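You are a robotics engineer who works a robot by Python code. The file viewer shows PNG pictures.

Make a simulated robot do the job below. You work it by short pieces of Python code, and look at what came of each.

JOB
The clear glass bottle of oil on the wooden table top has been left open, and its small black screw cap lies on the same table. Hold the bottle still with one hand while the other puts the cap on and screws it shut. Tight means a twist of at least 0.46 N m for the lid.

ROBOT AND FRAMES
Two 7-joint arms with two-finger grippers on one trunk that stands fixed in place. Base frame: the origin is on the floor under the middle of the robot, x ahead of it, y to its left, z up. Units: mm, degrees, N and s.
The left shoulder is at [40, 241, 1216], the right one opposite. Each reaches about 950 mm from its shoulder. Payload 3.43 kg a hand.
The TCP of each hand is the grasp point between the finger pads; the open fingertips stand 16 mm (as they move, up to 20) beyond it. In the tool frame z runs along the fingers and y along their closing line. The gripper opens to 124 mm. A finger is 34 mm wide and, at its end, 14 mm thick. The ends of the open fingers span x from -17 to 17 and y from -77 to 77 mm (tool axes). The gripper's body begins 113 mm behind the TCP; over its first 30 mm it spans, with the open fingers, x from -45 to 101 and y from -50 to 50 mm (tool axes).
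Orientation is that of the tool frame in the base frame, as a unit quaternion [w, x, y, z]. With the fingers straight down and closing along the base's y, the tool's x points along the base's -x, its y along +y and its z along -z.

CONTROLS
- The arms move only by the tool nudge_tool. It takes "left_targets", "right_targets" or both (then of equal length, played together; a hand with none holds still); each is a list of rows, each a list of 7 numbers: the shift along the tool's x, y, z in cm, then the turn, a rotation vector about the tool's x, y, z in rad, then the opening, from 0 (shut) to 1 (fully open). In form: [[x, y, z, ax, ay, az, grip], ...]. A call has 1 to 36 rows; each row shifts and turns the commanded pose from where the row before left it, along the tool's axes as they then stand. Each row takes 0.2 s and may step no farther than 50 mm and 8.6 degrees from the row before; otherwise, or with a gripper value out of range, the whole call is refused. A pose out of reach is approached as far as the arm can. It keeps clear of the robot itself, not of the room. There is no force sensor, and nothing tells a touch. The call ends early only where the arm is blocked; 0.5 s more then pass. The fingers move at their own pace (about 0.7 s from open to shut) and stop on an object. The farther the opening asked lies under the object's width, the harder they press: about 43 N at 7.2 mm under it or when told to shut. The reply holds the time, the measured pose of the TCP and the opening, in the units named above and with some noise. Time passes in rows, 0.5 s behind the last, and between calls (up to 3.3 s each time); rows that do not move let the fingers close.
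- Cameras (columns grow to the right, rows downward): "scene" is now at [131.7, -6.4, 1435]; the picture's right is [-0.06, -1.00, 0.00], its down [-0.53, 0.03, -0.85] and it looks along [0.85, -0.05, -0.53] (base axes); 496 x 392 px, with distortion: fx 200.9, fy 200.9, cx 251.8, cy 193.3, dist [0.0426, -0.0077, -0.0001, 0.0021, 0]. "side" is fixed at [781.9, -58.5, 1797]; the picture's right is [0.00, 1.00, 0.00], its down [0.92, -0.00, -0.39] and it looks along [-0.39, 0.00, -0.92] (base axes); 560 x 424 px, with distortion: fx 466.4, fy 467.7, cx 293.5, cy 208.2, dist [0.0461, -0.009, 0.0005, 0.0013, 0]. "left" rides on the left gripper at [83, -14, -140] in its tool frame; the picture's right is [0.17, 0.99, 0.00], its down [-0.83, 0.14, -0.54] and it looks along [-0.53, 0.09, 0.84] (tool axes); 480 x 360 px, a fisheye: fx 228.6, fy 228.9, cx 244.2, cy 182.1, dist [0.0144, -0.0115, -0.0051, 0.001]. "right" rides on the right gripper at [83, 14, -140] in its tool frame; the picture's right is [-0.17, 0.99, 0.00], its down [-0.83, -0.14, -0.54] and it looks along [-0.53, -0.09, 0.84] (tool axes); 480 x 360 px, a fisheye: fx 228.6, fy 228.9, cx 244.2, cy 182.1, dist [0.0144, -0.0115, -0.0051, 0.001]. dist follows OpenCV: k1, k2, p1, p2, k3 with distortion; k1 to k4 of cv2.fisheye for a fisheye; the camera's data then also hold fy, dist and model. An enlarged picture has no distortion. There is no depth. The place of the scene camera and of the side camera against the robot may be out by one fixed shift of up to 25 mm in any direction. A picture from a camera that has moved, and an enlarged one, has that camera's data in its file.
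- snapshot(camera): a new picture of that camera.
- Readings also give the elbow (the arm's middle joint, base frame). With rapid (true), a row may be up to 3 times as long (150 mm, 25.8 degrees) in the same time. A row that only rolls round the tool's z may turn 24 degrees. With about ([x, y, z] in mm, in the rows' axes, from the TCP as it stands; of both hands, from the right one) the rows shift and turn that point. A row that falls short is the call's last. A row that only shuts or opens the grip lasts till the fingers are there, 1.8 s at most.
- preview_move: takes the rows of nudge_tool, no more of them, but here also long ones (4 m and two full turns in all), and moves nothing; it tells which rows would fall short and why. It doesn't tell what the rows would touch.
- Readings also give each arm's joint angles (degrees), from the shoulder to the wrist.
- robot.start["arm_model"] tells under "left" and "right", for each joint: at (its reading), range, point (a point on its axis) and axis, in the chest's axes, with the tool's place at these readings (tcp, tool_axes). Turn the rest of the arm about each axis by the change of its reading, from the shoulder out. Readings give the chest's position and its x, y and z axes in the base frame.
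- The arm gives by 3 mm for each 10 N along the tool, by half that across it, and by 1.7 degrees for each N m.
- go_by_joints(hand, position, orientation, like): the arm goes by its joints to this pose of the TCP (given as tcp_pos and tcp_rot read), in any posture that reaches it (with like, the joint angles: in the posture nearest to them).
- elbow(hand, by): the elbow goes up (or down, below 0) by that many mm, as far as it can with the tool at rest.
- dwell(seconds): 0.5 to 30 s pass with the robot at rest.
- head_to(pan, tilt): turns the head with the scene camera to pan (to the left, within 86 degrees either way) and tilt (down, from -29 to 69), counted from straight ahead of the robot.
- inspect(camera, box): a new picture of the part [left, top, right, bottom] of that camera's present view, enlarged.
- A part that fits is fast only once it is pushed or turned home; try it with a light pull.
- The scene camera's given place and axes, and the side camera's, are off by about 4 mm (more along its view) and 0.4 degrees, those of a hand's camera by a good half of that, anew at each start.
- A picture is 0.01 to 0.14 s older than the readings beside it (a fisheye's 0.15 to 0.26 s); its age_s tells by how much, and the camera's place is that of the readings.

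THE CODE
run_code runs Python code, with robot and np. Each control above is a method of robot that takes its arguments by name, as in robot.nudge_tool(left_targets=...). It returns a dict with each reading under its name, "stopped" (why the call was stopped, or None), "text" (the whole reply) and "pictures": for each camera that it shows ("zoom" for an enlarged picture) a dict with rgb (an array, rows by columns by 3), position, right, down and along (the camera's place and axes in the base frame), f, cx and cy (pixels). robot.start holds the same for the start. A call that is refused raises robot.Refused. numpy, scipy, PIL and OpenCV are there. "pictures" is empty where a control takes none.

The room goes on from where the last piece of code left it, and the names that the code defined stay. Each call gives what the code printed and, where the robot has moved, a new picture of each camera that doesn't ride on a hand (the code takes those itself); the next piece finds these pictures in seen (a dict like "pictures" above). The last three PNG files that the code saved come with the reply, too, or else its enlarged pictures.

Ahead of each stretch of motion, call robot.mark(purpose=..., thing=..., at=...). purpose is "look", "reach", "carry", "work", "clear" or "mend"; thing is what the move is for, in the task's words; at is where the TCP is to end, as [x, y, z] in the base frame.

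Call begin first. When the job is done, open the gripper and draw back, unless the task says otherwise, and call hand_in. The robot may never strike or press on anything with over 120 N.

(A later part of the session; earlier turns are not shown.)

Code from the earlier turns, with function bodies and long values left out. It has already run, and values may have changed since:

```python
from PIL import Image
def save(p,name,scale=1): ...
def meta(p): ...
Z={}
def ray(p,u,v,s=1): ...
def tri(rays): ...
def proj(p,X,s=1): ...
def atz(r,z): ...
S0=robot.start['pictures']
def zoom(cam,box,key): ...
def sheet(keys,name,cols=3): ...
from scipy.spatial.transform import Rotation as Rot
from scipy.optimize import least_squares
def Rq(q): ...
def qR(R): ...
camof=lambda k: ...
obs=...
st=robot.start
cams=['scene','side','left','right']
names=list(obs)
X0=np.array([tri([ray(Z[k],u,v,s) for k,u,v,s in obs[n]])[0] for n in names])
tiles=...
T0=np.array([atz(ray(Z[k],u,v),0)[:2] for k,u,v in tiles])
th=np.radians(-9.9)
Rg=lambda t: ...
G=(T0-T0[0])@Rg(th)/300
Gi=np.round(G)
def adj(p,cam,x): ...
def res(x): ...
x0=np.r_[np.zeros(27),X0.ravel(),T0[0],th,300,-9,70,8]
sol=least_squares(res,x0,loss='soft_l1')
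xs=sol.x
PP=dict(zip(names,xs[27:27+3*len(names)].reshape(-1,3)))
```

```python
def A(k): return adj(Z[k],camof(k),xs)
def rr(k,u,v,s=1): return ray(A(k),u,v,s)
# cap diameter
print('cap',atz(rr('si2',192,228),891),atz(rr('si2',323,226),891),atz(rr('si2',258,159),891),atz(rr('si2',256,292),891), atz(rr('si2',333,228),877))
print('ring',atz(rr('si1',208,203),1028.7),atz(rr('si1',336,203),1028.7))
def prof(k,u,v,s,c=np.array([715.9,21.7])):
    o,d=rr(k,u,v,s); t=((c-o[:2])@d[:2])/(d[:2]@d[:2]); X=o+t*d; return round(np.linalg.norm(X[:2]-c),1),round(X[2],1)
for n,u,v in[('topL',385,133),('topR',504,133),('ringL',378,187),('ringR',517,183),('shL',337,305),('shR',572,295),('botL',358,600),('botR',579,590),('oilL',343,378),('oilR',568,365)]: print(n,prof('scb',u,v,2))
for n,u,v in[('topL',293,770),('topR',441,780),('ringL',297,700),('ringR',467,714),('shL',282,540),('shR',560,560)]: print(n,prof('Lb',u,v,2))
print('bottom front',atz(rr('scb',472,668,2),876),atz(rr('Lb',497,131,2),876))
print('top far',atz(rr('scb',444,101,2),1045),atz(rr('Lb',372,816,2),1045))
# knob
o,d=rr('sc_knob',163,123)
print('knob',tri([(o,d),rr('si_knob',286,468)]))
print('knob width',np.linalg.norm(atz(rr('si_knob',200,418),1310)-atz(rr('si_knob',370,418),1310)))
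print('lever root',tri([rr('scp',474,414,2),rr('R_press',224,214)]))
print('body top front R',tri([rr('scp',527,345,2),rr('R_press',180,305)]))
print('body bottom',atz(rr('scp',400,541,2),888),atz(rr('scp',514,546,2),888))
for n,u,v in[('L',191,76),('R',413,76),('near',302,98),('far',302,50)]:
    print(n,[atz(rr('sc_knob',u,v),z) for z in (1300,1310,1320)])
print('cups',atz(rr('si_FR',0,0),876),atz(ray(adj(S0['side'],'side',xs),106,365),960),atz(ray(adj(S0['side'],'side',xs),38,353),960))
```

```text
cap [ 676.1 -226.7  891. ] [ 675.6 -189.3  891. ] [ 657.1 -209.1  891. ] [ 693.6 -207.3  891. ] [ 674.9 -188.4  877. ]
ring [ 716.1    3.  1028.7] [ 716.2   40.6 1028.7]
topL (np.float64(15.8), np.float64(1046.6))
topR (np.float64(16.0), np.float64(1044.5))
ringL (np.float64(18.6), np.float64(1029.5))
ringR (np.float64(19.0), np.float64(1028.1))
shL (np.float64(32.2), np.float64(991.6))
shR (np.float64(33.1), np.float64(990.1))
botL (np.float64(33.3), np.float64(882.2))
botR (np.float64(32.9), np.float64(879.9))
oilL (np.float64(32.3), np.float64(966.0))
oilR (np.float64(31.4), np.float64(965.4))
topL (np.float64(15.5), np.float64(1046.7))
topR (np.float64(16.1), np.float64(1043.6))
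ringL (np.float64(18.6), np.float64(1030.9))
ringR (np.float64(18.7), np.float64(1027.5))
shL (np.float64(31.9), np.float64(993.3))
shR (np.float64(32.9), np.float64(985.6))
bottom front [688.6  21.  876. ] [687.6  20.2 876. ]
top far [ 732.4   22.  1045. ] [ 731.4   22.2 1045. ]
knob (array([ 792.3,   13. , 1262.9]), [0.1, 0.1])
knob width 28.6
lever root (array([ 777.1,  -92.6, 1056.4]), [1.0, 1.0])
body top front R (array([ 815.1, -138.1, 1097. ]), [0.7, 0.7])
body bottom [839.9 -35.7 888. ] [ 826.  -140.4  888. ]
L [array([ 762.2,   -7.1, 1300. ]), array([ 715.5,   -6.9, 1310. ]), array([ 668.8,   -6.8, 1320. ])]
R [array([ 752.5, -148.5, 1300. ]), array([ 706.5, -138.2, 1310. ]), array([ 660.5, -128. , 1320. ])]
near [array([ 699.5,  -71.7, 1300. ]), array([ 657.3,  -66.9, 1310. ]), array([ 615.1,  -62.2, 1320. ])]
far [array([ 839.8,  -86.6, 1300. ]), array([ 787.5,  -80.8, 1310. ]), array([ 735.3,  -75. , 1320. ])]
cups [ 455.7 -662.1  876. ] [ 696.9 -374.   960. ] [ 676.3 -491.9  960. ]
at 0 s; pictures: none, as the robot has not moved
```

```python
import inspect as _i
try: print(_i.signature(robot.mark), robot.mark.__doc__)
except Exception as e: print(e)
AM=st['arm_model'];CH=np.array(st['chest position'])
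def fk(h,q,allp=False):
    m=AM[h];R=np.eye(3);t=np.zeros(3);pts=[];axs=[]
    for i in range(7):
        p=np.array(m['point'][i]);a=np.array(m['axis'][i]);a=a/np.linalg.norm(a)
        pts.append(R@p+t+CH);axs.append(R@a)
        Ri=Rot.from_rotvec(a*np.radians(q[i]-m['at'][i])).as_matrix()
        t=t+R@(p-Ri@p);R=R@Ri
    P=R@np.array(m['tcp'])+t+CH;O=R@np.array(m['tool_axes']).T
    return (P,Rot.from_matrix(O),np.array(pts),np.array(axs)) if allp else (P,Rot.from_matrix(O))
def ik(h,P,R,q0,w=0.002):
    lo,hi=np.array(AM[h]['range']).T
    q0=np.clip(q0,lo+0.1,hi-0.1)
    def f(q):
        p,r=fk(h,q);return np.r_[p-P,np.degrees((r*R.inv()).as_rotvec())*3,(q-q0)*w]
    s=least_squares(f,q0,bounds=(lo,hi));return s.x,np.linalg.norm(s.fun[:6])
def down(az):  # fingers down, camera (tool x) toward azimuth az
    a=np.radians(az);x=np.array([np.cos(a),np.sin(a),0]);z=np.array([0,0,-1.]);return Rot.from_matrix(np.array([x,np.cross(z,x),z]).T)
def sidep(az,pitch,camup=True):
    a=np.radians(az);p=np.radians(pitch);z=np.array([np.cos(a)*np.cos(p),np.sin(a)*np.cos(p),-np.sin(p)])
    x=np.array([0,0,1.])-z*z[2];x/=np.linalg.norm(x)
    if not camup:x=-x
    return Rot.from_matrix(np.array([x,np.cross(z,x),z]).T)
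qr=np.array(st['right_joint angles']);ql=np.array(st['left_joint angles'])
for P in ([676,-208,898],[716,21.5,1055],[680,-5,1055],[675,0,1055]):
    for az in (270,225,180,135,90):
        q,e=ik('right',np.array(P),down(az),qr);print(P,az,q.round(0),round(e,1))
for az in(-10,-30,-50):
  for cu,pt in((True,0),(True,15),(False,30)):
    q,e=ik('left',np.array([716,21.5,945]),sidep(az,pt,cu),ql);print('L',az,cu,pt,q.round(0),round(e,1))
```

```text
(**given) None
[676, -208, 898] 270 [ 113.   25. -147.   99. -128.   36. -172.] 106.2
[676, -208, 898] 225 [ 113.   19. -146.   85.  -90.   47. -172.] 60.4
[676, -208, 898] 180 [  98.   21. -123.   59.  -90.   82. -172.] 0.7
[676, -208, 898] 135 [  80.   24.  -83.   58. -133.  107. -136.] 0.0
[676, -208, 898] 90 [  77.   24.  -76.   58. -140.  111.  -93.] 0.0
[716, 21.5, 1055] 270 [ 129.   -3. -147.   89.  -96.   27. -172.] 127.3
[716, 21.5, 1055] 225 [ 114.    3. -124.   68.  -90.   68. -172.] 79.8
[716, 21.5, 1055] 180 [ 104.   -8. -117.   31.  -90.   98. -172.] 24.2
[716, 21.5, 1055] 135 [  98.  -16. -100.   10. -113.  111. -145.] 16.3
[716, 21.5, 1055] 90 [  98.  -16.  -98.   10. -115.  111. -100.] 16.3
[680, -5, 1055] 270 [ 132.    0. -147.   97.  -96.   28. -172.] 118.4
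[680, -5, 1055] 225 [ 117.    7. -123.   76.  -90.   70. -172.] 68.8
[680, -5, 1055] 180 [ 107.   -3. -117.   41.  -90.  101. -172.] 6.5
[680, -5, 1055] 135 [  96.   -4.  -86.   34. -130.  120. -138.] 0.0
[680, -5, 1055] 90 [  95.   -4.  -82.   34. -135.  122.  -94.] 0.0
[675, 0, 1055] 270 [ 133.   -1. -147.   97.  -95.   28. -172.] 117.3
[675, 0, 1055] 225 [ 117.    7. -123.   76.  -90.   71. -172.] 67.2
[675, 0, 1055] 180 [ 107.   -4. -117.   41.  -90.  102. -172.] 4.7
[675, 0, 1055] 135 [  96.   -4.  -86.   36. -130.  120. -136.] 0.0
[675, 0, 1055] 90 [  95.   -4.  -82.   36. -136.  122.  -93.] 0.0
L -10 True 0 [  19.   -1.  -28.   89.  -35.  -29. -124.] 0.0
L -10 True 15 [  15.  -23.    2.   91. -164.   32.  -53.] 40.5
L -10 False 30 [ 112.    1. -147.   93. -164.   50.  -61.] 9.7
L -30 True 0 [ 36.  24. -53.  88. -31. -19. -98.] 0.0
L -30 True 15 [  24.    2.  -17.   93. -164.   47.  -29.] 5.5
L -30 False 30 [  66.   31.  -79.   93. -164.   47. -143.] 1.8
L -50 True 0 [ 28.  10. -19.  77. -99.  41. -81.] 0.0
L -50 True 15 [  31.    7.  -15.   83. -134.   58.  -60.] 0.0
L -50 False 30 [  85.   33. -106.   84. -106.   13. -172.] 0.0
at 0 s; pictures: none, as the robot has not moved
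```

```python
rng=np.random.default_rng(0)
def sols(h,P,R,n=60):
    lo,hi=np.array(AM[h]['range']).T;out=[]
    for _ in range(n):
        q,e=ik(h,np.array(P,float),R,rng.uniform(lo,hi))
        if e<0.5: out.append(q)
    return out
for P,az in(([678,-3,1058],240),([678,-3,1058],120),([676,-208,898],240)):
    print(P,az)
    S=sols('right',P,down(az),50)
    for q in sorted(S,key=lambda q:(q[5]>0,q[2])): print(q.round(0),fk('right',q,True)[2][3].round(0))
```

```text
[678, -3, 1058] 240
[ 101.   -4. -103.   34.  144. -112.   14.] [ 397. -182. 1282.]
[  97.   -4.  -87.   34.  133. -120.   19.] [ 400. -184. 1261.]
[  88.   -7.  -55.   34.  110. -137.   27.] [ 401. -170. 1221.]
[  87.   -8.  -51.   34.  107. -138.   28.] [ 400. -167. 1217.]
[  83.  -13.  -30.   34.   91. -148.   30.] [ 394. -146. 1199.]
[  81.  -18.  -13.   34.   75. -153.   28.] [ 388. -125. 1191.]
[  81.  -18.  -12.   34.   74. -154.   28.] [ 387. -123. 1191.]
[  80.  -23.    6.   34.   54. -153.   22.] [ 379. -101. 1191.]
[ 112.  -12. -147.   34.  -56.   97.  119.] [ 378. -149. 1327.]
[ 103.   -5. -109.   34. -102.  110.  122.] [ 395. -180. 1289.]
[  95.   -4.  -79.   34. -139.  124.  115.] [ 401. -183. 1251.]
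[  89.   -6.  -61.   34. -164.  133.  108.] [ 401. -175. 1228.]
[  89.   -6.  -61.   34. -164.  133.  108.] [ 401. -175. 1228.]
[ 84. -10. -39.  34. 164. 144.  95.] [ 397. -156. 1205.]
[ 83. -12. -34.  34. 156. 147.  92.] [ 396. -150. 1201.]
[ 83. -12. -33.  34. 154. 147.  91.] [ 395. -149. 1200.]
[ 80. -23.   6.  34. 104. 153.  72.] [ 379. -101. 1191.]
[ 80. -23.   6.  34. 104. 153.  72.] [ 379. -101. 1191.]
[678, -3, 1058] 120
[ 104.   -5. -113.   34.  152. -108.  131.] [ 394. -178. 1294.]
[ 104.   -5. -110.   34.  150. -109.  132.] [ 394. -179. 1292.]
[ 100.   -4.  -97.   34.  140. -115.  136.] [ 398. -184. 1275.]
[  99.   -4.  -94.   34.  137. -117.  137.] [ 399. -184. 1270.]
[  89.   -7.  -58.   34.  112. -135.  147.] [ 401. -173. 1225.]
[  81.  -16.  -18.   34.   81. -152.  149.] [ 390. -132. 1193.]
[  80.  -23.    6.   34.   54. -153.  142.] [ 379. -101. 1191.]
[  80.  -23.    6.   34.   54. -153.  142.] [ 379. -101. 1191.]
[  80.  -23.    6.   34.   54. -153.  142.] [ 379. -101. 1191.]
[  80.  -23.    6.   34.   54. -153.  142.] [ 379. -101. 1191.]
[  80.  -23.    6.   34.   54. -153.  142.] [ 379. -101. 1191.]
[  80.  -23.    6.   34.   54. -153.  142.] [ 379. -101. 1191.]
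[ 112.  -12. -147.   34.  -56.   97. -121.] [ 378. -149. 1326.]
[ 112.  -12. -147.   34.  -56.   97. -121.] [ 378. -149. 1326.]
[ 111.  -10. -141.   34.  -63.   99. -120.] [ 382. -156. 1322.]
[ 109.   -9. -133.   34.  -73.  101. -119.] [ 385. -164. 1316.]
[ 107.   -7. -124.   34.  -83.  104. -118.] [ 389. -171. 1307.]
[ 106.   -6. -120.   34.  -88.  105. -118.] [ 391. -174. 1303.]
[ 106.   -6. -119.   34.  -89.  106. -118.] [ 391. -175. 1302.]
[ 102.   -5. -106.   34. -106.  111. -119.] [ 396. -182. 1286.]
[  99.   -4.  -94.   34. -120.  116. -120.] [ 399. -184. 1271.]
[  95.   -4.  -81.   34. -137.  123. -124.] [ 401. -183. 1253.]
[  84.  -10.  -39.   34.  164.  144. -145.] [ 397. -156. 1205.]
[  80.  -23.    6.   34.  104.  153. -168.] [ 379. -101. 1191.]
[  80.  -23.    6.   34.  104.  153. -168.] [ 379. -101. 1191.]
[676, -208, 898] 240
[ 102.   18. -133.   58.  145.  -76.  -10.] [ 392. -332. 1269.]
[  94.   23. -113.   58.  130.  -88.   -2.] [ 389. -357. 1228.]
[  83.   25.  -89.   58.  118. -102.    6.] [ 383. -366. 1175.]
[  81.   25.  -86.   58.  116. -105.    7.] [ 382. -366. 1167.]
[  62.   15.  -38.   58.   93. -136.   14.] [ 369. -316. 1069.]
[  60.   12.  -32.   58.   89. -140.   14.] [ 367. -303. 1059.]
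[  56.    3.  -13.   58.   75. -149.   11.] [ 362. -255. 1039.]
[  56.    1.   -9.   58.   71. -150.   10.] [ 361. -244. 1037.]
[  62.  -21.   37.   58.    6. -134.  -28.] [ 359. -128. 1073.]
[  64.  -23.   43.   58.   -2. -131.  -33.] [ 360. -118. 1083.]
[  64.  -23.   43.   58.   -2. -131.  -33.] [ 360. -118. 1083.]
[  64.  -23.   43.   58.   -2. -131.  -33.] [ 360. -118. 1083.]
[ 103.  -23.  137.   58. -104.  -75.  -61.] [ 382. -118. 1273.]
[ 105.   15. -142.   58.  -68.   72.  125.] [ 393. -316. 1285.]
[  89.   24. -102.   58. -113.   95.  125.] [ 386. -364. 1203.]
[  75.   23.  -72.   58. -146.  114.  115.] [ 378. -360. 1136.]
[  68.   21.  -56.   58. -164.  124.  106.] [ 374. -345. 1103.]
[ 61.  13. -34.  58. 164. 139.  88.] [ 367. -307. 1062.]
[ 58.   8. -22.  58. 146. 146.  77.] [ 364. -279. 1047.]
[ 57. -12.  17.  58.  99. 146.  53.] [ 358. -174. 1045.]
[ 59. -17.  27.  58.  92. 141.  52.] [ 358. -150. 1057.]
[ 60. -18.  30.  58.  90. 139.  52.] [ 358. -143. 1062.]
[ 64. -23.  43.  58.  83. 131.  53.] [ 360. -118. 1083.]
[ 64. -23.  43.  58.  83. 131.  53.] [ 360. -118. 1083.]
[104. -22. 140.  58.  31.  74.  79.] [ 382. -123. 1278.]
at 0 s; pictures: none, as the robot has not moved
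```

```python
from scipy.spatial.transform import Slerp
r=robot.snapshot(camera='left'); print(r.keys(), r['text'])
CMD={h:[np.array(st[h+'_tcp_pos'],float),Rq(st[h+'_tcp_rot']),1.0] for h in('left','right')}
def rows_from(start,poses):
    P,R=start[0],start[1];rows=[]
    for P2,R2,g in poses:
        rows.append([float(v) for v in np.r_[R.inv().apply(P2-P)/10,(R.inv()*R2).as_rotvec(),g]]);P,R=P2,R2
    return rows
def ease(n,a=0.25):
    t=(np.arange(n)+0.5)/n; v=np.minimum(1,np.minimum(t,1-t)/a); s=np.cumsum(v); return s/s[-1]
def slerp(R0,R1,s): return R0*Rot.from_rotvec((R0.inv()*R1).as_rotvec()*s)
def stats(rows):
    a=np.array(rows);print(len(a),'rows, max step',np.linalg.norm(a[:,:3],axis=1).max()*10,'max turn',np.degrees(np.linalg.norm(a[:,3:6],axis=1).max()))
def bez(pts,s):
    pts=[np.array(p,float) for p in pts]
    while len(pts)>1: pts=[a*(1-s)+b*s for a,b in zip(pts[:-1],pts[1:])]
    return pts[0]
B0=np.array([716,21.6,962.]);RL=sidep(-60,0);zL=RL.apply([0,0,1])
pre=B0-95*zL
P0,R0,_=CMD['left']
W0=P0-245*R0.apply([0,0,1]);W1=pre-245*zL
posesL=[]
for s in ease(25):
    R=slerp(R0,RL,min(1,s*1.03));W=bez([W0,W0+[70,130,-120],W1-60*zL+[0,0,60],W1],s)
    posesL.append((W+245*R.apply([0,0,1]),R,1.0))
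rowsL=rows_from(CMD['left'],posesL);stats(rowsL)
q=ql.copy()
for P,R,g in posesL:
    q,e=ik('left',P,R,q);print(P.round(0),R.apply([0,0,1]).round(2),q.round(0),round(e,1))
print(robot.preview_move(left_targets=rowsL)['text'])
```

```text
dict_keys(['stopped', 'text', 'taken', 'pictures']) taken
25 rows, max step 29.497086224456357 max turn 7.758470956997336
[ 319.  123. 1195.] [-0.   -0.01 -1.  ] [ 114.   39.  -74.  126. -101.  128. -136.] 0.0
[ 318.  123. 1190.] [-0.02 -0.03 -1.  ] [ 113.   39.  -73.  126. -101.  127. -134.] 0.0
[ 318.  122. 1183.] [-0.04 -0.06 -1.  ] [ 110.   41.  -72.  127. -100.  125. -131.] 0.0
[ 319.  121. 1172.] [-0.06 -0.12 -0.99] [ 107.   43.  -71.  128.  -99.  122. -128.] 0.0
[ 321.  120. 1158.] [-0.09 -0.18 -0.98] [ 103.   45.  -69.  128.  -98.  119. -124.] 0.0
[ 325.  117. 1141.] [-0.12 -0.26 -0.96] [  97.   48.  -68.  129.  -97.  114. -119.] 0.0
[ 333.  114. 1122.] [-0.14 -0.36 -0.92] [  91.   51.  -66.  130.  -96.  107. -115.] 0.0
[ 344.  110. 1103.] [-0.16 -0.45 -0.88] [  85.   53.  -65.  129.  -95.  101. -111.] 0.0
[ 358.  106. 1085.] [-0.16 -0.53 -0.83] [  79.   56.  -64.  128.  -94.   94. -109.] 0.0
[ 375.  102. 1069.] [-0.15 -0.62 -0.77] [  74.   57.  -63.  126.  -92.   88. -107.] 0.0
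[ 394.   98. 1053.] [-0.13 -0.69 -0.71] [  68.   58.  -62.  124.  -89.   81. -105.] 0.0
[ 415.   95. 1038.] [-0.1  -0.76 -0.64] [  63.   59.  -61.  120.  -86.   75. -104.] 0.0
[ 439.   93. 1025.] [-0.06 -0.82 -0.57] [  58.   58.  -60.  117.  -83.   69. -103.] 0.0
[ 464.   91. 1013.] [-0.02 -0.87 -0.49] [  54.   57.  -58.  113.  -79.   64. -103.] 0.0
[ 491.   91. 1002.] [ 0.04 -0.91 -0.42] [  50.   55.  -56.  108.  -75.   60. -103.] 0.0
[519.  91. 993.] [ 0.1  -0.93 -0.34] [  46.   53.  -54.  104.  -71.   56. -103.] 0.0
[547.  93. 985.] [ 0.17 -0.95 -0.27] [  43.   51.  -51.   99.  -67.   53. -103.] 0.0
[576.  95. 978.] [ 0.24 -0.95 -0.2 ] [  40.   48.  -49.   95.  -64.   50. -103.] 0.0
[604.  99. 973.] [ 0.32 -0.94 -0.13] [  38.   44.  -46.   90.  -60.   47. -102.] 0.0
[628. 102. 970.] [ 0.39 -0.92 -0.08] [  37.   42.  -44.   87.  -58.   45. -101.] 0.0
[647. 105. 968.] [ 0.44 -0.9  -0.04] [ 36.  39. -42.  85. -56.  42. -99.] 0.0
[661. 107. 968.] [ 0.49 -0.87 -0.01] [ 35.  38. -41.  83. -54.  40. -98.] 0.0
[667. 106. 965.] [ 0.5  -0.87 -0.  ] [ 35.  37. -41.  82. -54.  40. -98.] 0.0
[668. 105. 963.] [ 0.5  -0.87 -0.  ] [ 35.  36. -41.  81. -54.  40. -98.] 0.0
[668. 104. 962.] [ 0.5  -0.87 -0.  ] [ 35.  36. -41.  81. -54.  40. -99.] 0.0
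every row is in reach
at 0 s; pictures: scene, side
```

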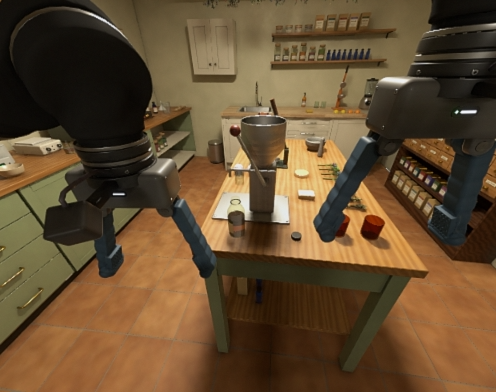

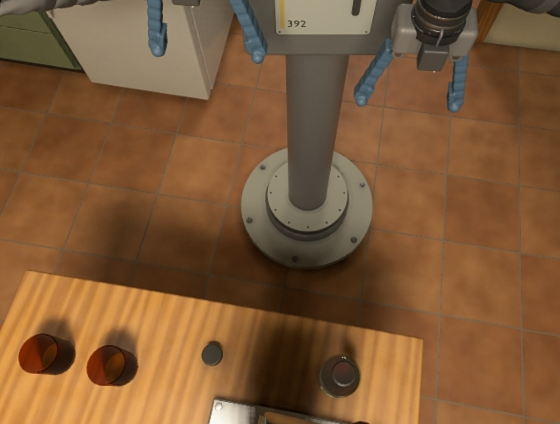

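```python
def go(hand,poses,show=True):
    rows=rows_from(CMD[hand],poses)
    r=robot.nudge_tool(**{hand+'_targets':rows})
    CMD[hand]=list(poses[-1])
    if show: print(r['text'])
    P=np.array(r[hand+'_tcp_pos']);R=Rq(r[hand+'_tcp_rot'])
    print('stopped',r['stopped'],'err',(P-CMD[hand][0]).round(1),np.degrees((R*CMD[hand][1].inv()).as_rotvec()).round(2))
    return r
robot.mark(purpose='reach',thing='clear glass bottle of oil',at=[716,22,962])
r=go('left',posesL)
Z['L1']=robot.snapshot(camera='left')['pictures']['left'];save(Z['L1'],'L1.png',2);print(meta(Z['L1']))
```

```text
clock: 5.3
left_tcp_pos: [666.3, 102.8, 963.2]
left_tcp_rot: [0.353, 0.611, -0.355, 0.613]
left_opening: 123.8
left_joint angles: [34.4, 35.7, -39.7, 81.8, -55.8, 40.4, -97.7]
left_elbow: [233.8, 440.9, 976.1]
right_tcp_pos: [289.4, -178.3, 1275.8]
right_tcp_rot: [0.001, 0.038, 0.999, 0.0]
right_opening: 123.9
right_joint angles: [119.6, 43.9, -64.7, 121.0, -106.1, 150.0, -145.1]
right_elbow: [279.0, -472.6, 1365.7]
left joints allow a turn about the tool's z of: [80.0, -350.0]
chest position: [0.0, -0.2, 1216.5]
chest axes: [[1.0, 0.0, 0.0], [0.0, 1.0, 0.0], [0.0, 0.0, 1.0]]
head pan, tilt: [-3.3, 31.9]
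stopped None err [-2.2 -1.1  1.2] [ 0.06 -0.22 -0.09]
{'position': array([ 607.3,  231.1, 1045.5]), 'right': array([-0.8566, -0.4905,  0.1603]), 'down': array([-0.3858,  0.4025, -0.8301]), 'along': array([ 0.3427, -0.773 , -0.534 ]), 'f': 228.6, 'cx': 244.2, 'cy': 182.1, 'fy': 228.9, 'dist': array([ 0.0144, -0.0115, -0.0051,  0.001 ]), 'model': 'fisheye', 'age_s': 0.217, 'rgb': (360, 480, 3)}
at 5 s; pictures: scene, side, L1.png
```

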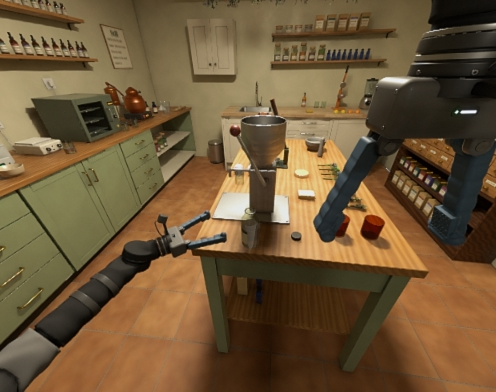

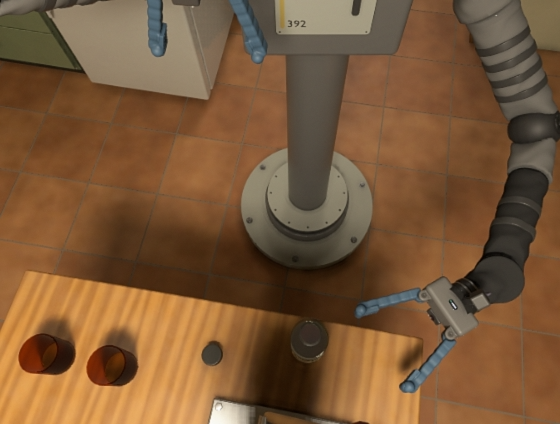

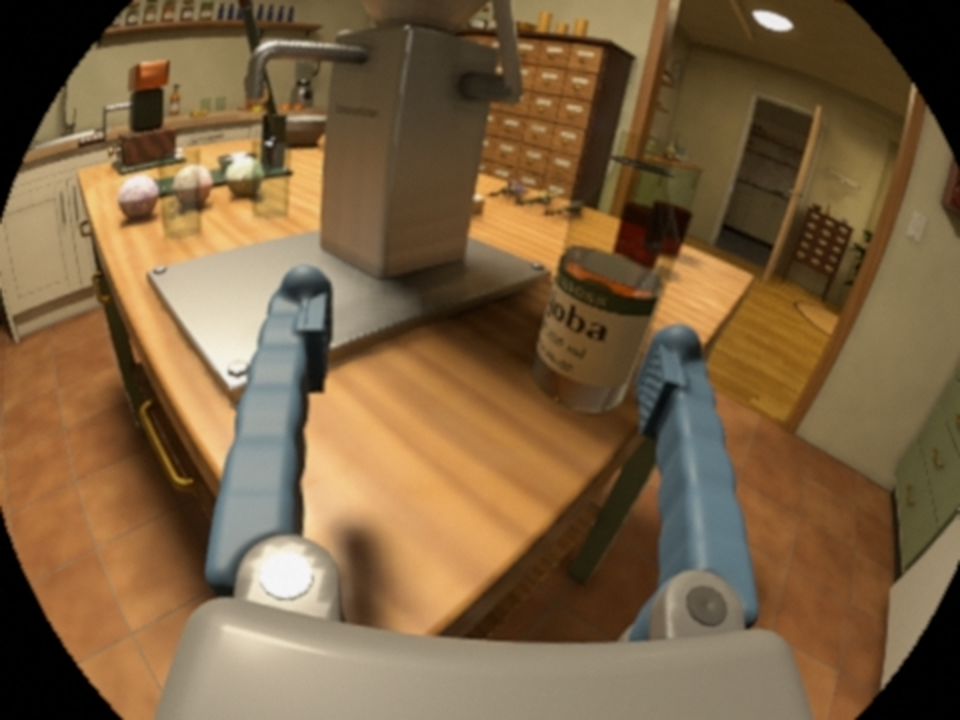

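```python
zoom('side',[270,305,350,375],'si3');zoom('scene',[228,195,272,255],'sc3');zoom('left',[255,50,375,220],'L3');zoom('side',[175,320,255,385],'si4')
save(Z['si3'],'si3.png',2);save(Z['sc3'],'sc3.png',2);save(Z['L3'],'L3.png',2)
print(np.abs(Z['si4']['rgb'].astype(float)-Z['si2']['rgb']).mean())
```

```text
0.8157922335600907
at 5 s; pictures: si3.png, sc3.png, L3.png
```

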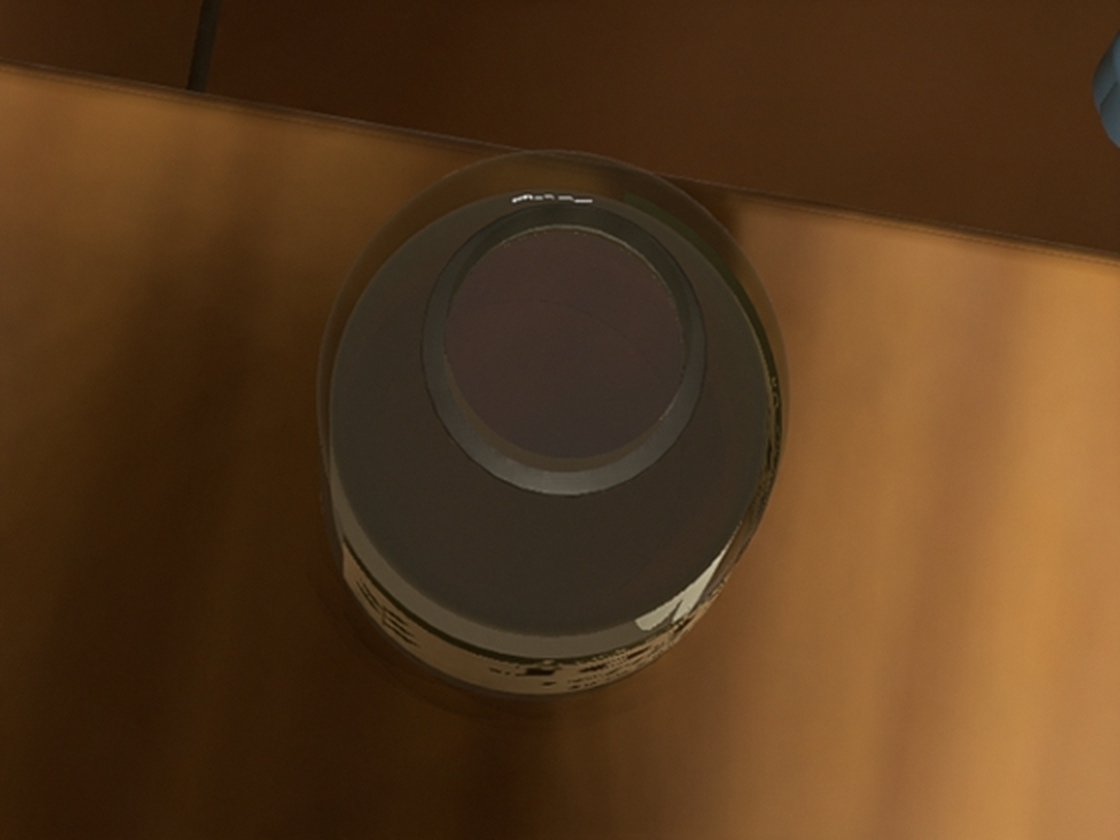

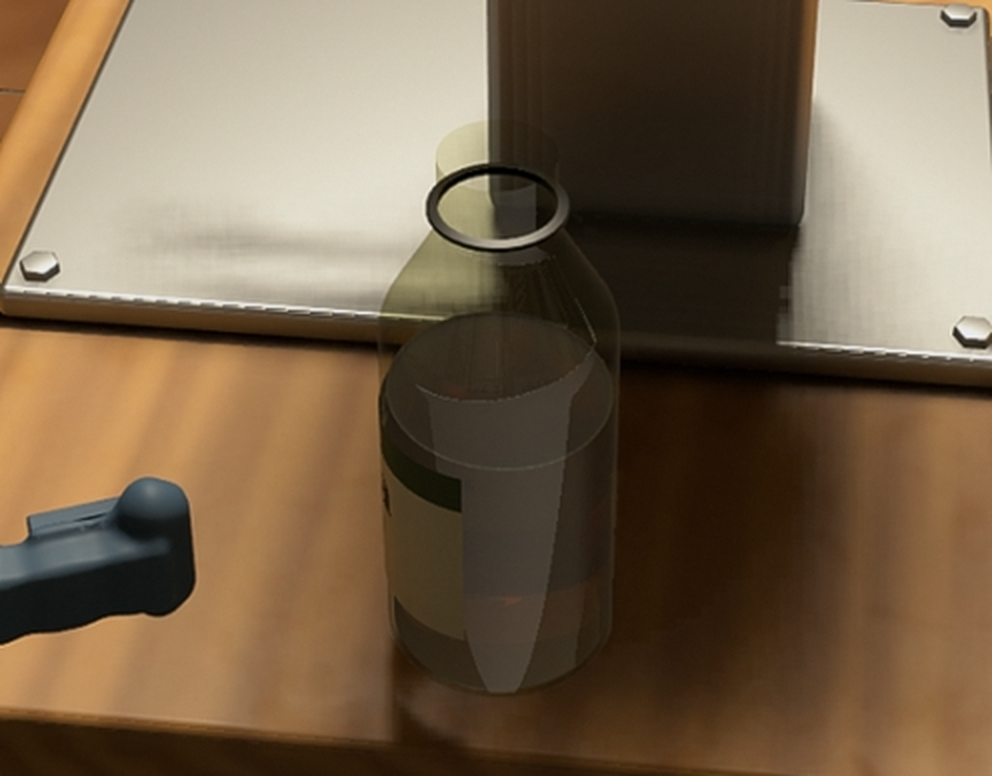

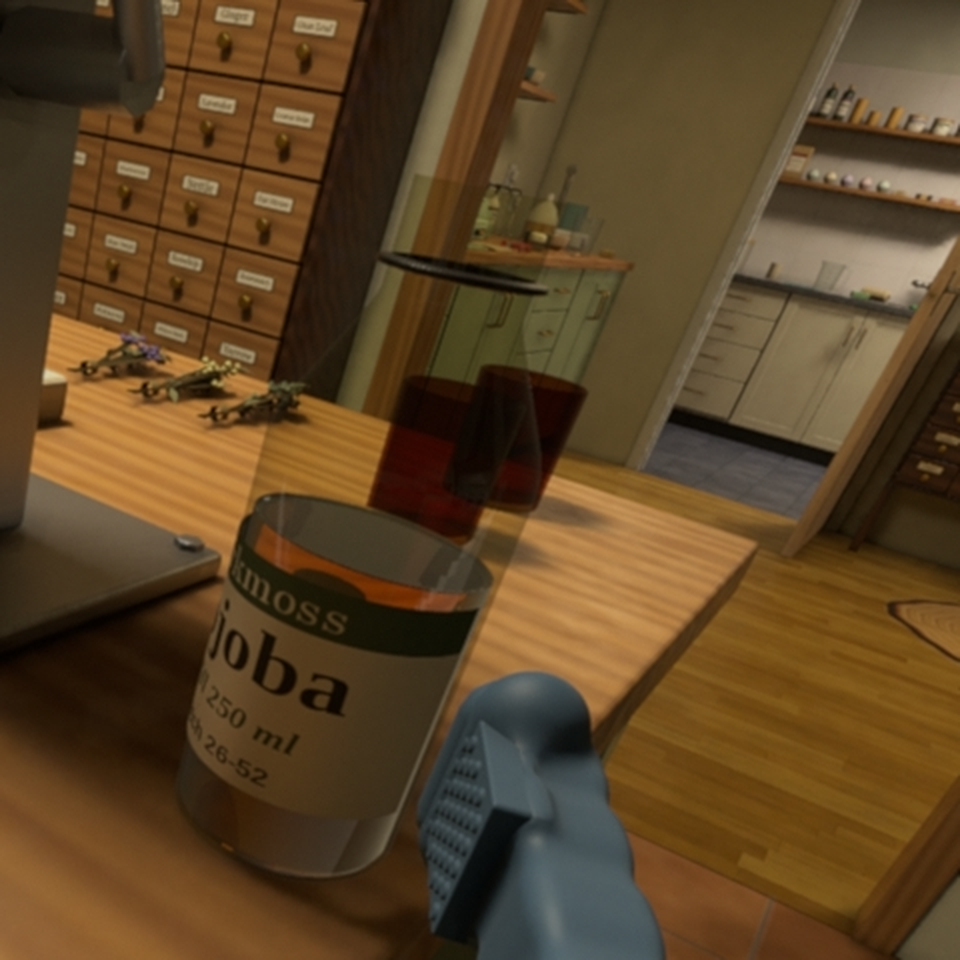

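```python
def camR(p): return np.array([p['right'],p['down'],p['along']]).T
HC={}
for cam,i in(('left',2),('right',3)):
    C=camR(S0[cam]);HC[cam]=(C.T@xs[3+6*i:6+6*i],C.T@np.radians(xs[6+6*i:9+6*i]))
def A(k):
    p=Z[k];cam=camof(k)
    if cam in('scene','side'): return adj(p,cam,xs)
    C=camR(p);q=dict(p);q['position']=p['position']+C@HC[cam][0];R=Rot.from_rotvec(C@HC[cam][1])
    for a in('right','down','along'): q[a]=R.apply(p[a])
    return q
R3=[rr('si3',563,348,2),rr('sc3',498,207,2),rr('L3',463,274,2)]
print(tri(R3),tri(R3[:2]),[atz(x,1028.7) for x in R3[:2]])
c=tri(R3)[0][:2]
for n,u,v in[('topL',414,174),('topR',548,188),('ringL',379,256),('ringR',547,292),('botL',178,785),('botR',392,845)]: print(n,prof('L3',u,v,2,c))
print('bolt',tri([rr('L3',188,541,2),rr('sip',152,717,2),rr('sc3',973,327,2)]))
for az in (175,170,120,60,30):
    q,e=ik('right',np.r_[c,1060],down(az),np.array([96,-4,-86,34,-130,120,-138.]));print(az,q.round(0),round(e,1))
```

```text
(array([ 655.7,  -29.1, 1029.3]), [1.2, 0.3, 1.3]) (array([ 656.8,  -29. , 1028.9]), [0.1, 0.1]) [array([ 656.8,  -28.9, 1028.7]), array([ 657. ,  -29.2, 1028.7])]
topL (np.float64(15.1), np.float64(1045.9))
topR (np.float64(12.2), np.float64(1047.9))
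ringL (np.float64(17.4), np.float64(1029.4))
ringR (np.float64(19.4), np.float64(1029.3))
botL (np.float64(31.2), np.float64(882.4))
botR (np.float64(32.9), np.float64(885.7))
bolt (array([ 762.4, -189.2,  893.5]), [0.5, 0.3, 0.5])
175 [  98.    6.  -89.   51. -125.  119. -169.] 0.0
170 [  98.    6.  -88.   51. -126.  119. -164.] 0.0
120 [  95.    5.  -83.   51. -133.  123. -116.] 0.0
60 [  91.    5.  -74.   51. -147.  130.  -61.] 0.0
30 [  89.    4.  -67.   51. -156.  135.  -35.] 0.0
at 5 s; pictures: none, as the robot has not moved
```

```python
CMD['left'][0]=CMD['left'][0]+np.array([-1.4,-0.7,0.8])
B=np.array([656.4,-29.2,961.]);RL2=sidep(-75,0);z2=RL2.apply([0,0,1])
P0,R0,_=CMD['left'];poses=[]
for s in ease(11,0.35):
    poses.append((bez([P0,P0+[-22,-30,0],B-60*z2,B],s),slerp(R0,RL2,min(1,s*1.5)),1.0))
mind=1e9
for P,R,g in poses:
    b=R.inv().apply(B-P)
    for sg in(-1,1):
        for zz in np.linspace(-110,16,30): mind=min(mind,np.hypot(b[1]-sg*62,b[2]-zz)-33)
print('clearance',mind);stats(rows_from(CMD['left'],poses))
pv=robot.preview_move(left_targets=rows_from(CMD['left'],poses))['text'];print(pv)
if mind>15 and 'every row is in reach' in pv:
    robot.mark(purpose='reach',thing='clear glass bottle of oil',at=[656,-29,961])
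    r=go('left',poses)
    Z['L4']=robot.snapshot(camera='left')['pictures']['left'];save(Z['L4'],'L4.png',2)
    zoom('side',[255,285,375,385],'si5');save(Z['si5'],'si5.png',2)
```

```text
clearance 28.76471540490393
11 rows, max step 20.17270648829043 max turn 3.1442831215971054
every row is in reach
clock: 7.9
left_tcp_pos: [656.8, -30.2, 960.5]
left_tcp_rot: [0.431, 0.559, -0.431, 0.562]
left_opening: 123.8
left_joint angles: [43.7, 22.3, -47.9, 69.5, -59.7, 51.7, -103.3]
left_elbow: [292.9, 359.5, 979.9]
right_tcp_pos: [289.4, -178.3, 1275.8]
right_tcp_rot: [0.001, 0.038, 0.999, 0.0]
right_opening: 123.9
right_joint angles: [119.6, 43.8, -64.7, 121.0, -106.1, 150.0, -145.1]
right_elbow: [279.0, -472.6, 1365.7]
left joints allow a turn about the tool's z of: [70.0, -340.0]
chest position: [0.0, -0.2, 1216.5]
chest axes: [[1.0, 0.0, 0.0], [0.0, 1.0, 0.0], [0.0, 0.0, 1.0]]
head pan, tilt: [-3.3, 31.9]
stopped None err [ 0.4 -1.  -0.5] [-0.15 -0.19 -0.12]
at 8 s; pictures: scene, side, L4.png, si5.png
```

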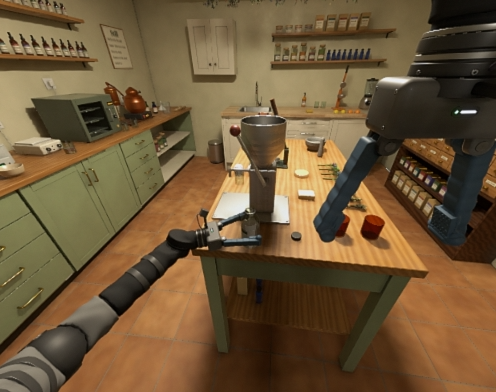

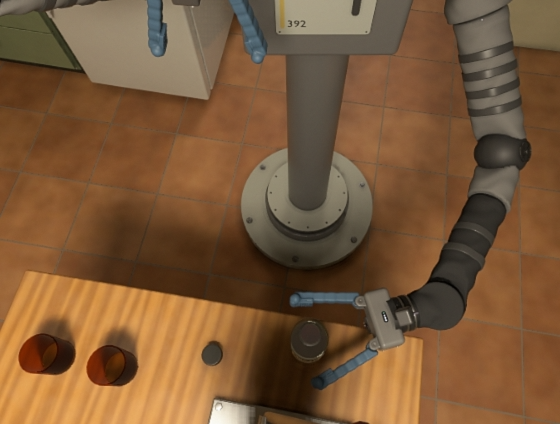

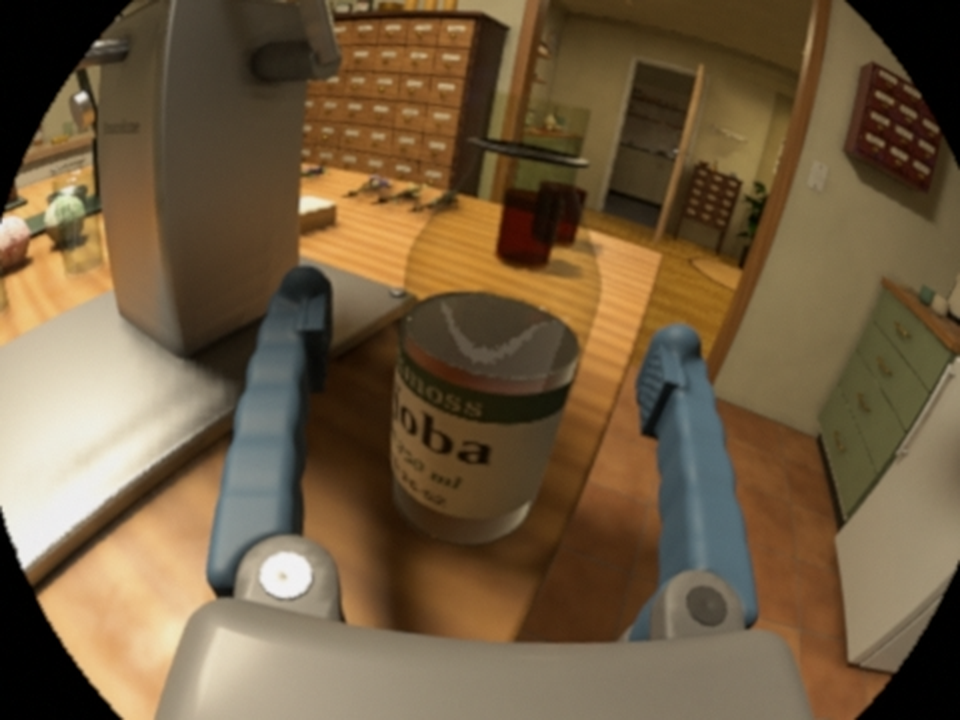

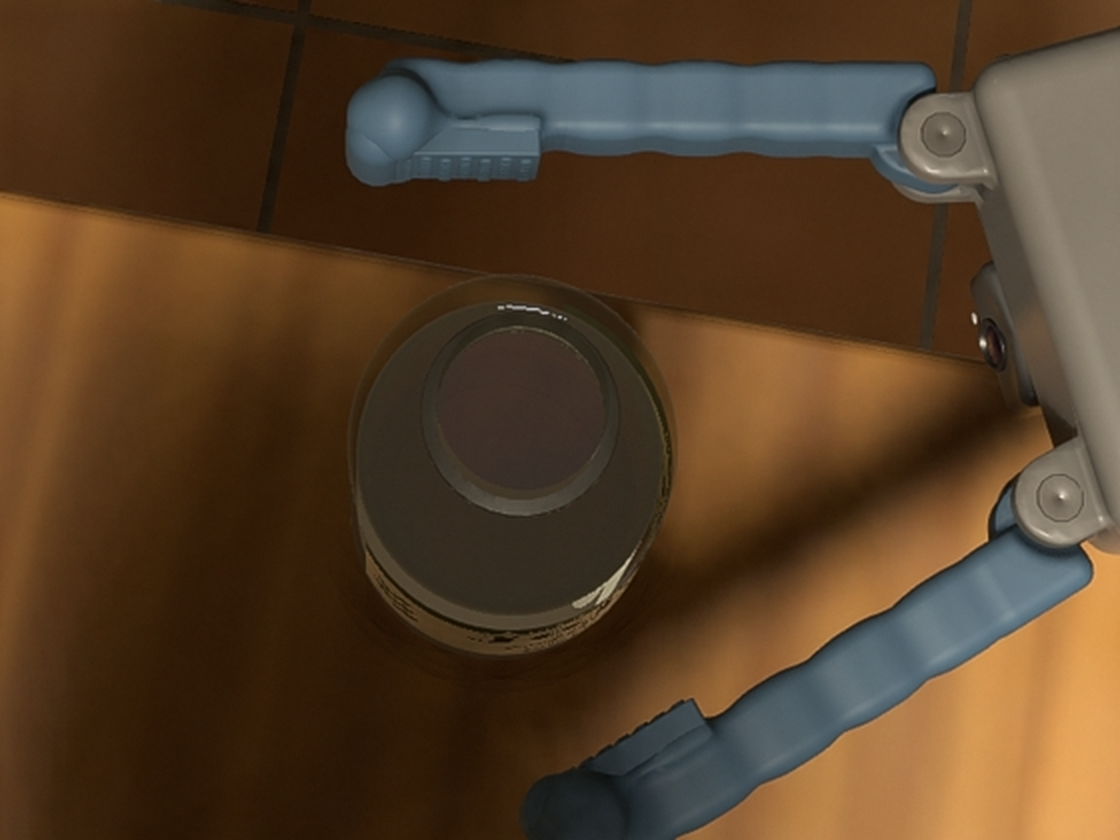

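```python
robot.mark(purpose='work',thing='hold the clear glass bottle of oil still',at=[656,-29,961])
P,R,_=CMD['left']
r=go('left',[(P,R,0.6),(P,R,0.35),(P,R,0.35)])
LH0=r
zoom('side',[270,305,350,375],'si6');zoom('scene',[228,195,272,255],'sc6');zoom('left',[205,20,325,130],'L6')
save(Z['si6'],'si6.png',2);save(Z['sc6'],'sc6.png',2);save(Z['L6'],'L6.png',2)
```

```text
clock: 9.4
left_tcp_pos: [657.1, -30.5, 960.7]
left_tcp_rot: [0.431, 0.56, -0.431, 0.561]
left_opening: 62.3
left_joint angles: [43.8, 22.3, -48.0, 69.6, -59.8, 51.6, -102.8]
left_elbow: [293.7, 361.6, 980.3]
right_tcp_pos: [289.5, -178.3, 1275.8]
right_tcp_rot: [0.001, 0.038, 0.999, 0.0]
right_opening: 123.9
right_joint angles: [119.6, 43.9, -64.7, 121.0, -106.1, 150.0, -145.1]
right_elbow: [279.0, -472.6, 1365.7]
left joints allow a turn about the tool's z of: [70.0, -340.0]
chest position: [0.0, -0.2, 1216.5]
chest axes: [[1.0, 0.0, 0.0], [0.0, 1.0, 0.0], [0.0, 0.0, 1.0]]
head pan, tilt: [-3.3, 31.9]
stopped None err [ 0.7 -1.3 -0.3] [-0.05 -0.06 -0.12]
at 9 s; pictures: scene, side, si6.png, sc6.png, L6.png
```

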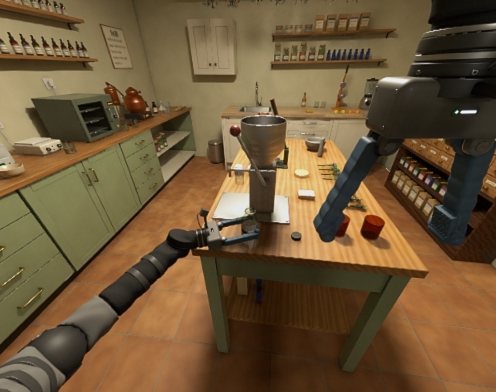

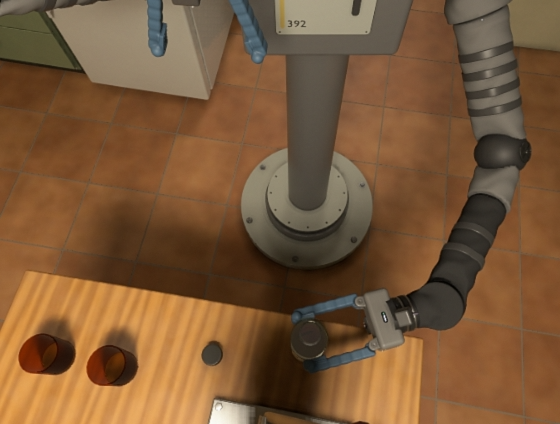

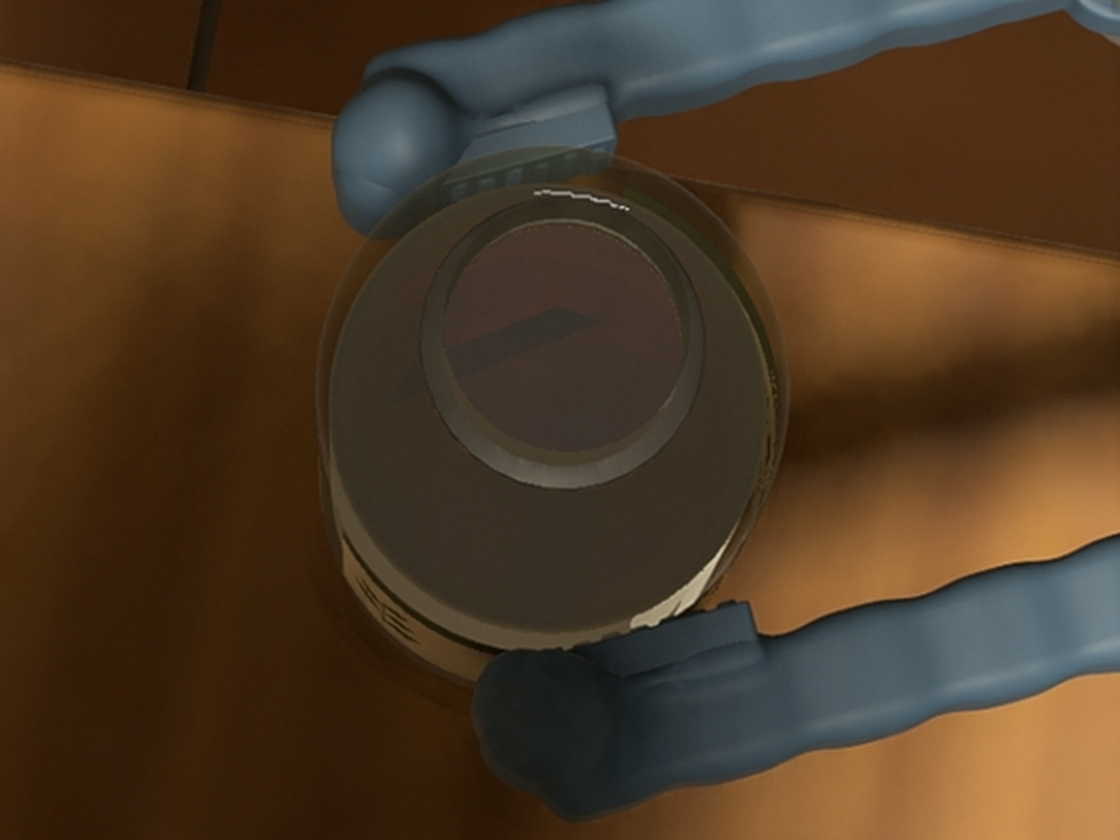

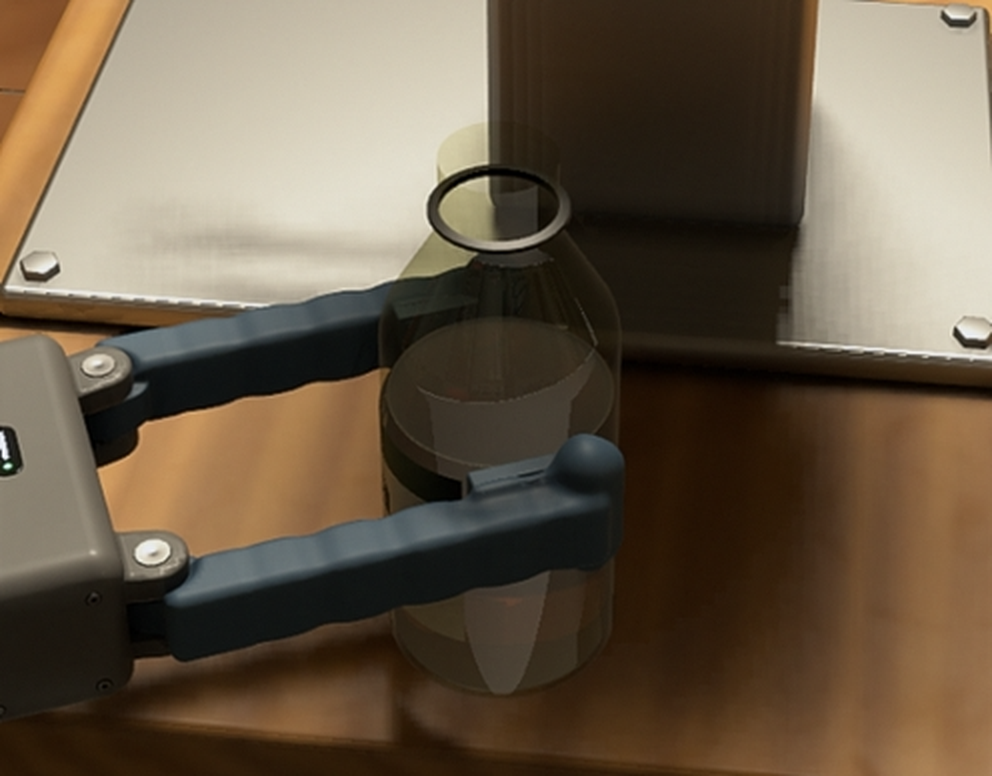

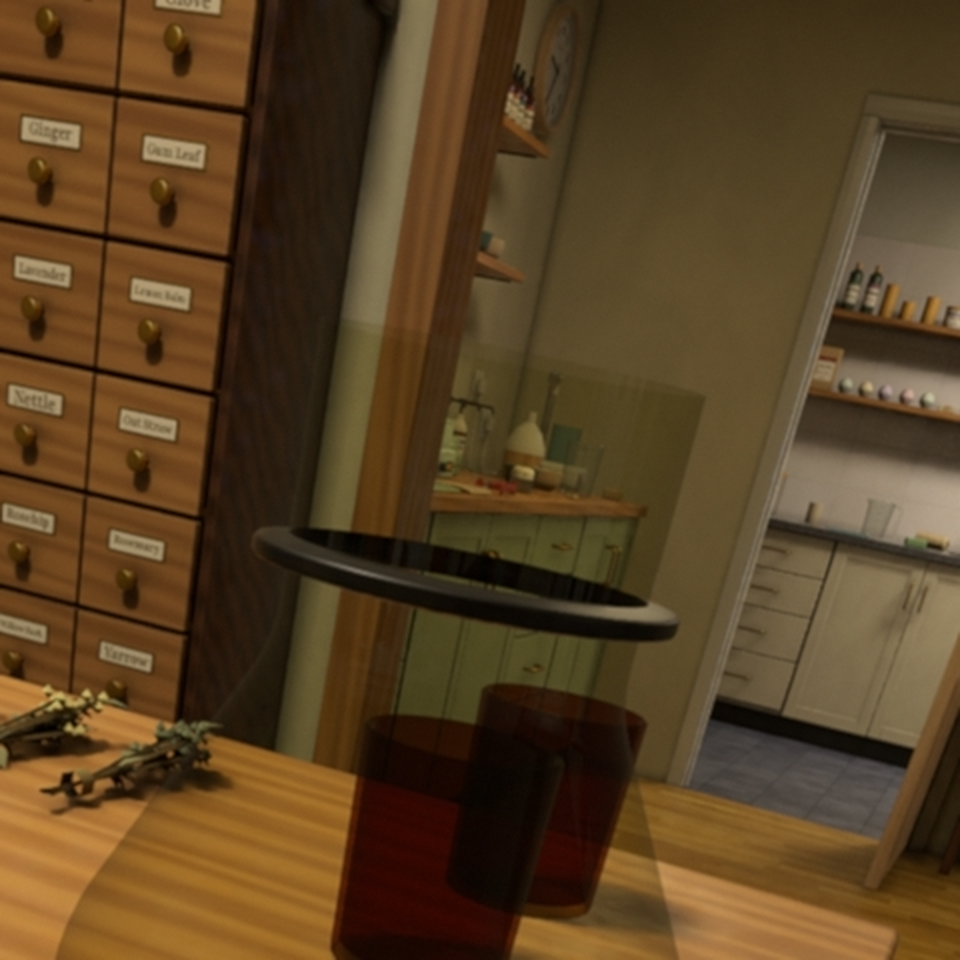

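```python
CMD['right'][0]=np.array([289.6,-178.1,1276.2])
C0=np.array([675.6,-207.9,935.]);RC=down(165)
P0,R0,_=CMD['right'];poses=[]
for s in ease(20,0.3):
    poses.append((bez([P0,P0+[170,-15,-60],C0+[-20,0,130],C0],s),slerp(R0,RC,s),float(1-0.5*min(1,s*1.2))))
rows=rows_from(CMD['right'],poses);stats(rows)
pv=robot.preview_move(right_targets=rows)['text'];print(pv)
if 'every row is in reach' in pv:
    robot.mark(purpose='reach',thing='small black screw cap',at=[676,-208,898])
    r=go('right',poses)
    Z['R1']=robot.snapshot(camera='right')['pictures']['right'];save(Z['R1'],'R1.png',2)
    zoom('right',[170,85,320,235],'R2');save(Z['R2'],'R2.png',2)
    zoom('scene',[270,205,322,250],'sc7');save(Z['sc7'],'sc7.png',2)
```

```text
20 rows, max step 42.37033041320884 max turn 0.7602769843164466
every row is in reach
clock: 13.8
left_tcp_pos: [657.0, -30.5, 960.7]
left_tcp_rot: [0.431, 0.561, -0.43, 0.561]
left_opening: 62.3
left_joint angles: [43.8, 22.3, -48.0, 69.6, -59.8, 51.6, -102.8]
left_elbow: [293.7, 361.6, 980.3]
right_tcp_pos: [675.6, -206.8, 932.9]
right_tcp_rot: [-0.001, 0.131, 0.991, 0.003]
right_opening: 62.0
right_joint angles: [87.6, 25.4, -91.9, 59.7, -123.0, 104.3, -163.5]
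right_elbow: [384.5, -370.2, 1199.9]
right joints allow a turn about the tool's z of: [350.0, -10.0]
chest position: [0.0, -0.2, 1216.5]
chest axes: [[1.0, 0.0, 0.0], [0.0, 1.0, 0.0], [0.0, 0.0, 1.0]]
head pan, tilt: [-3.3, 31.9]
stopped None err [ 0.   1.1 -2.1] [ 0.36  0.07 -0.06]
at 14 s; pictures: scene, side, R1.png, R2.png, sc7.png
```

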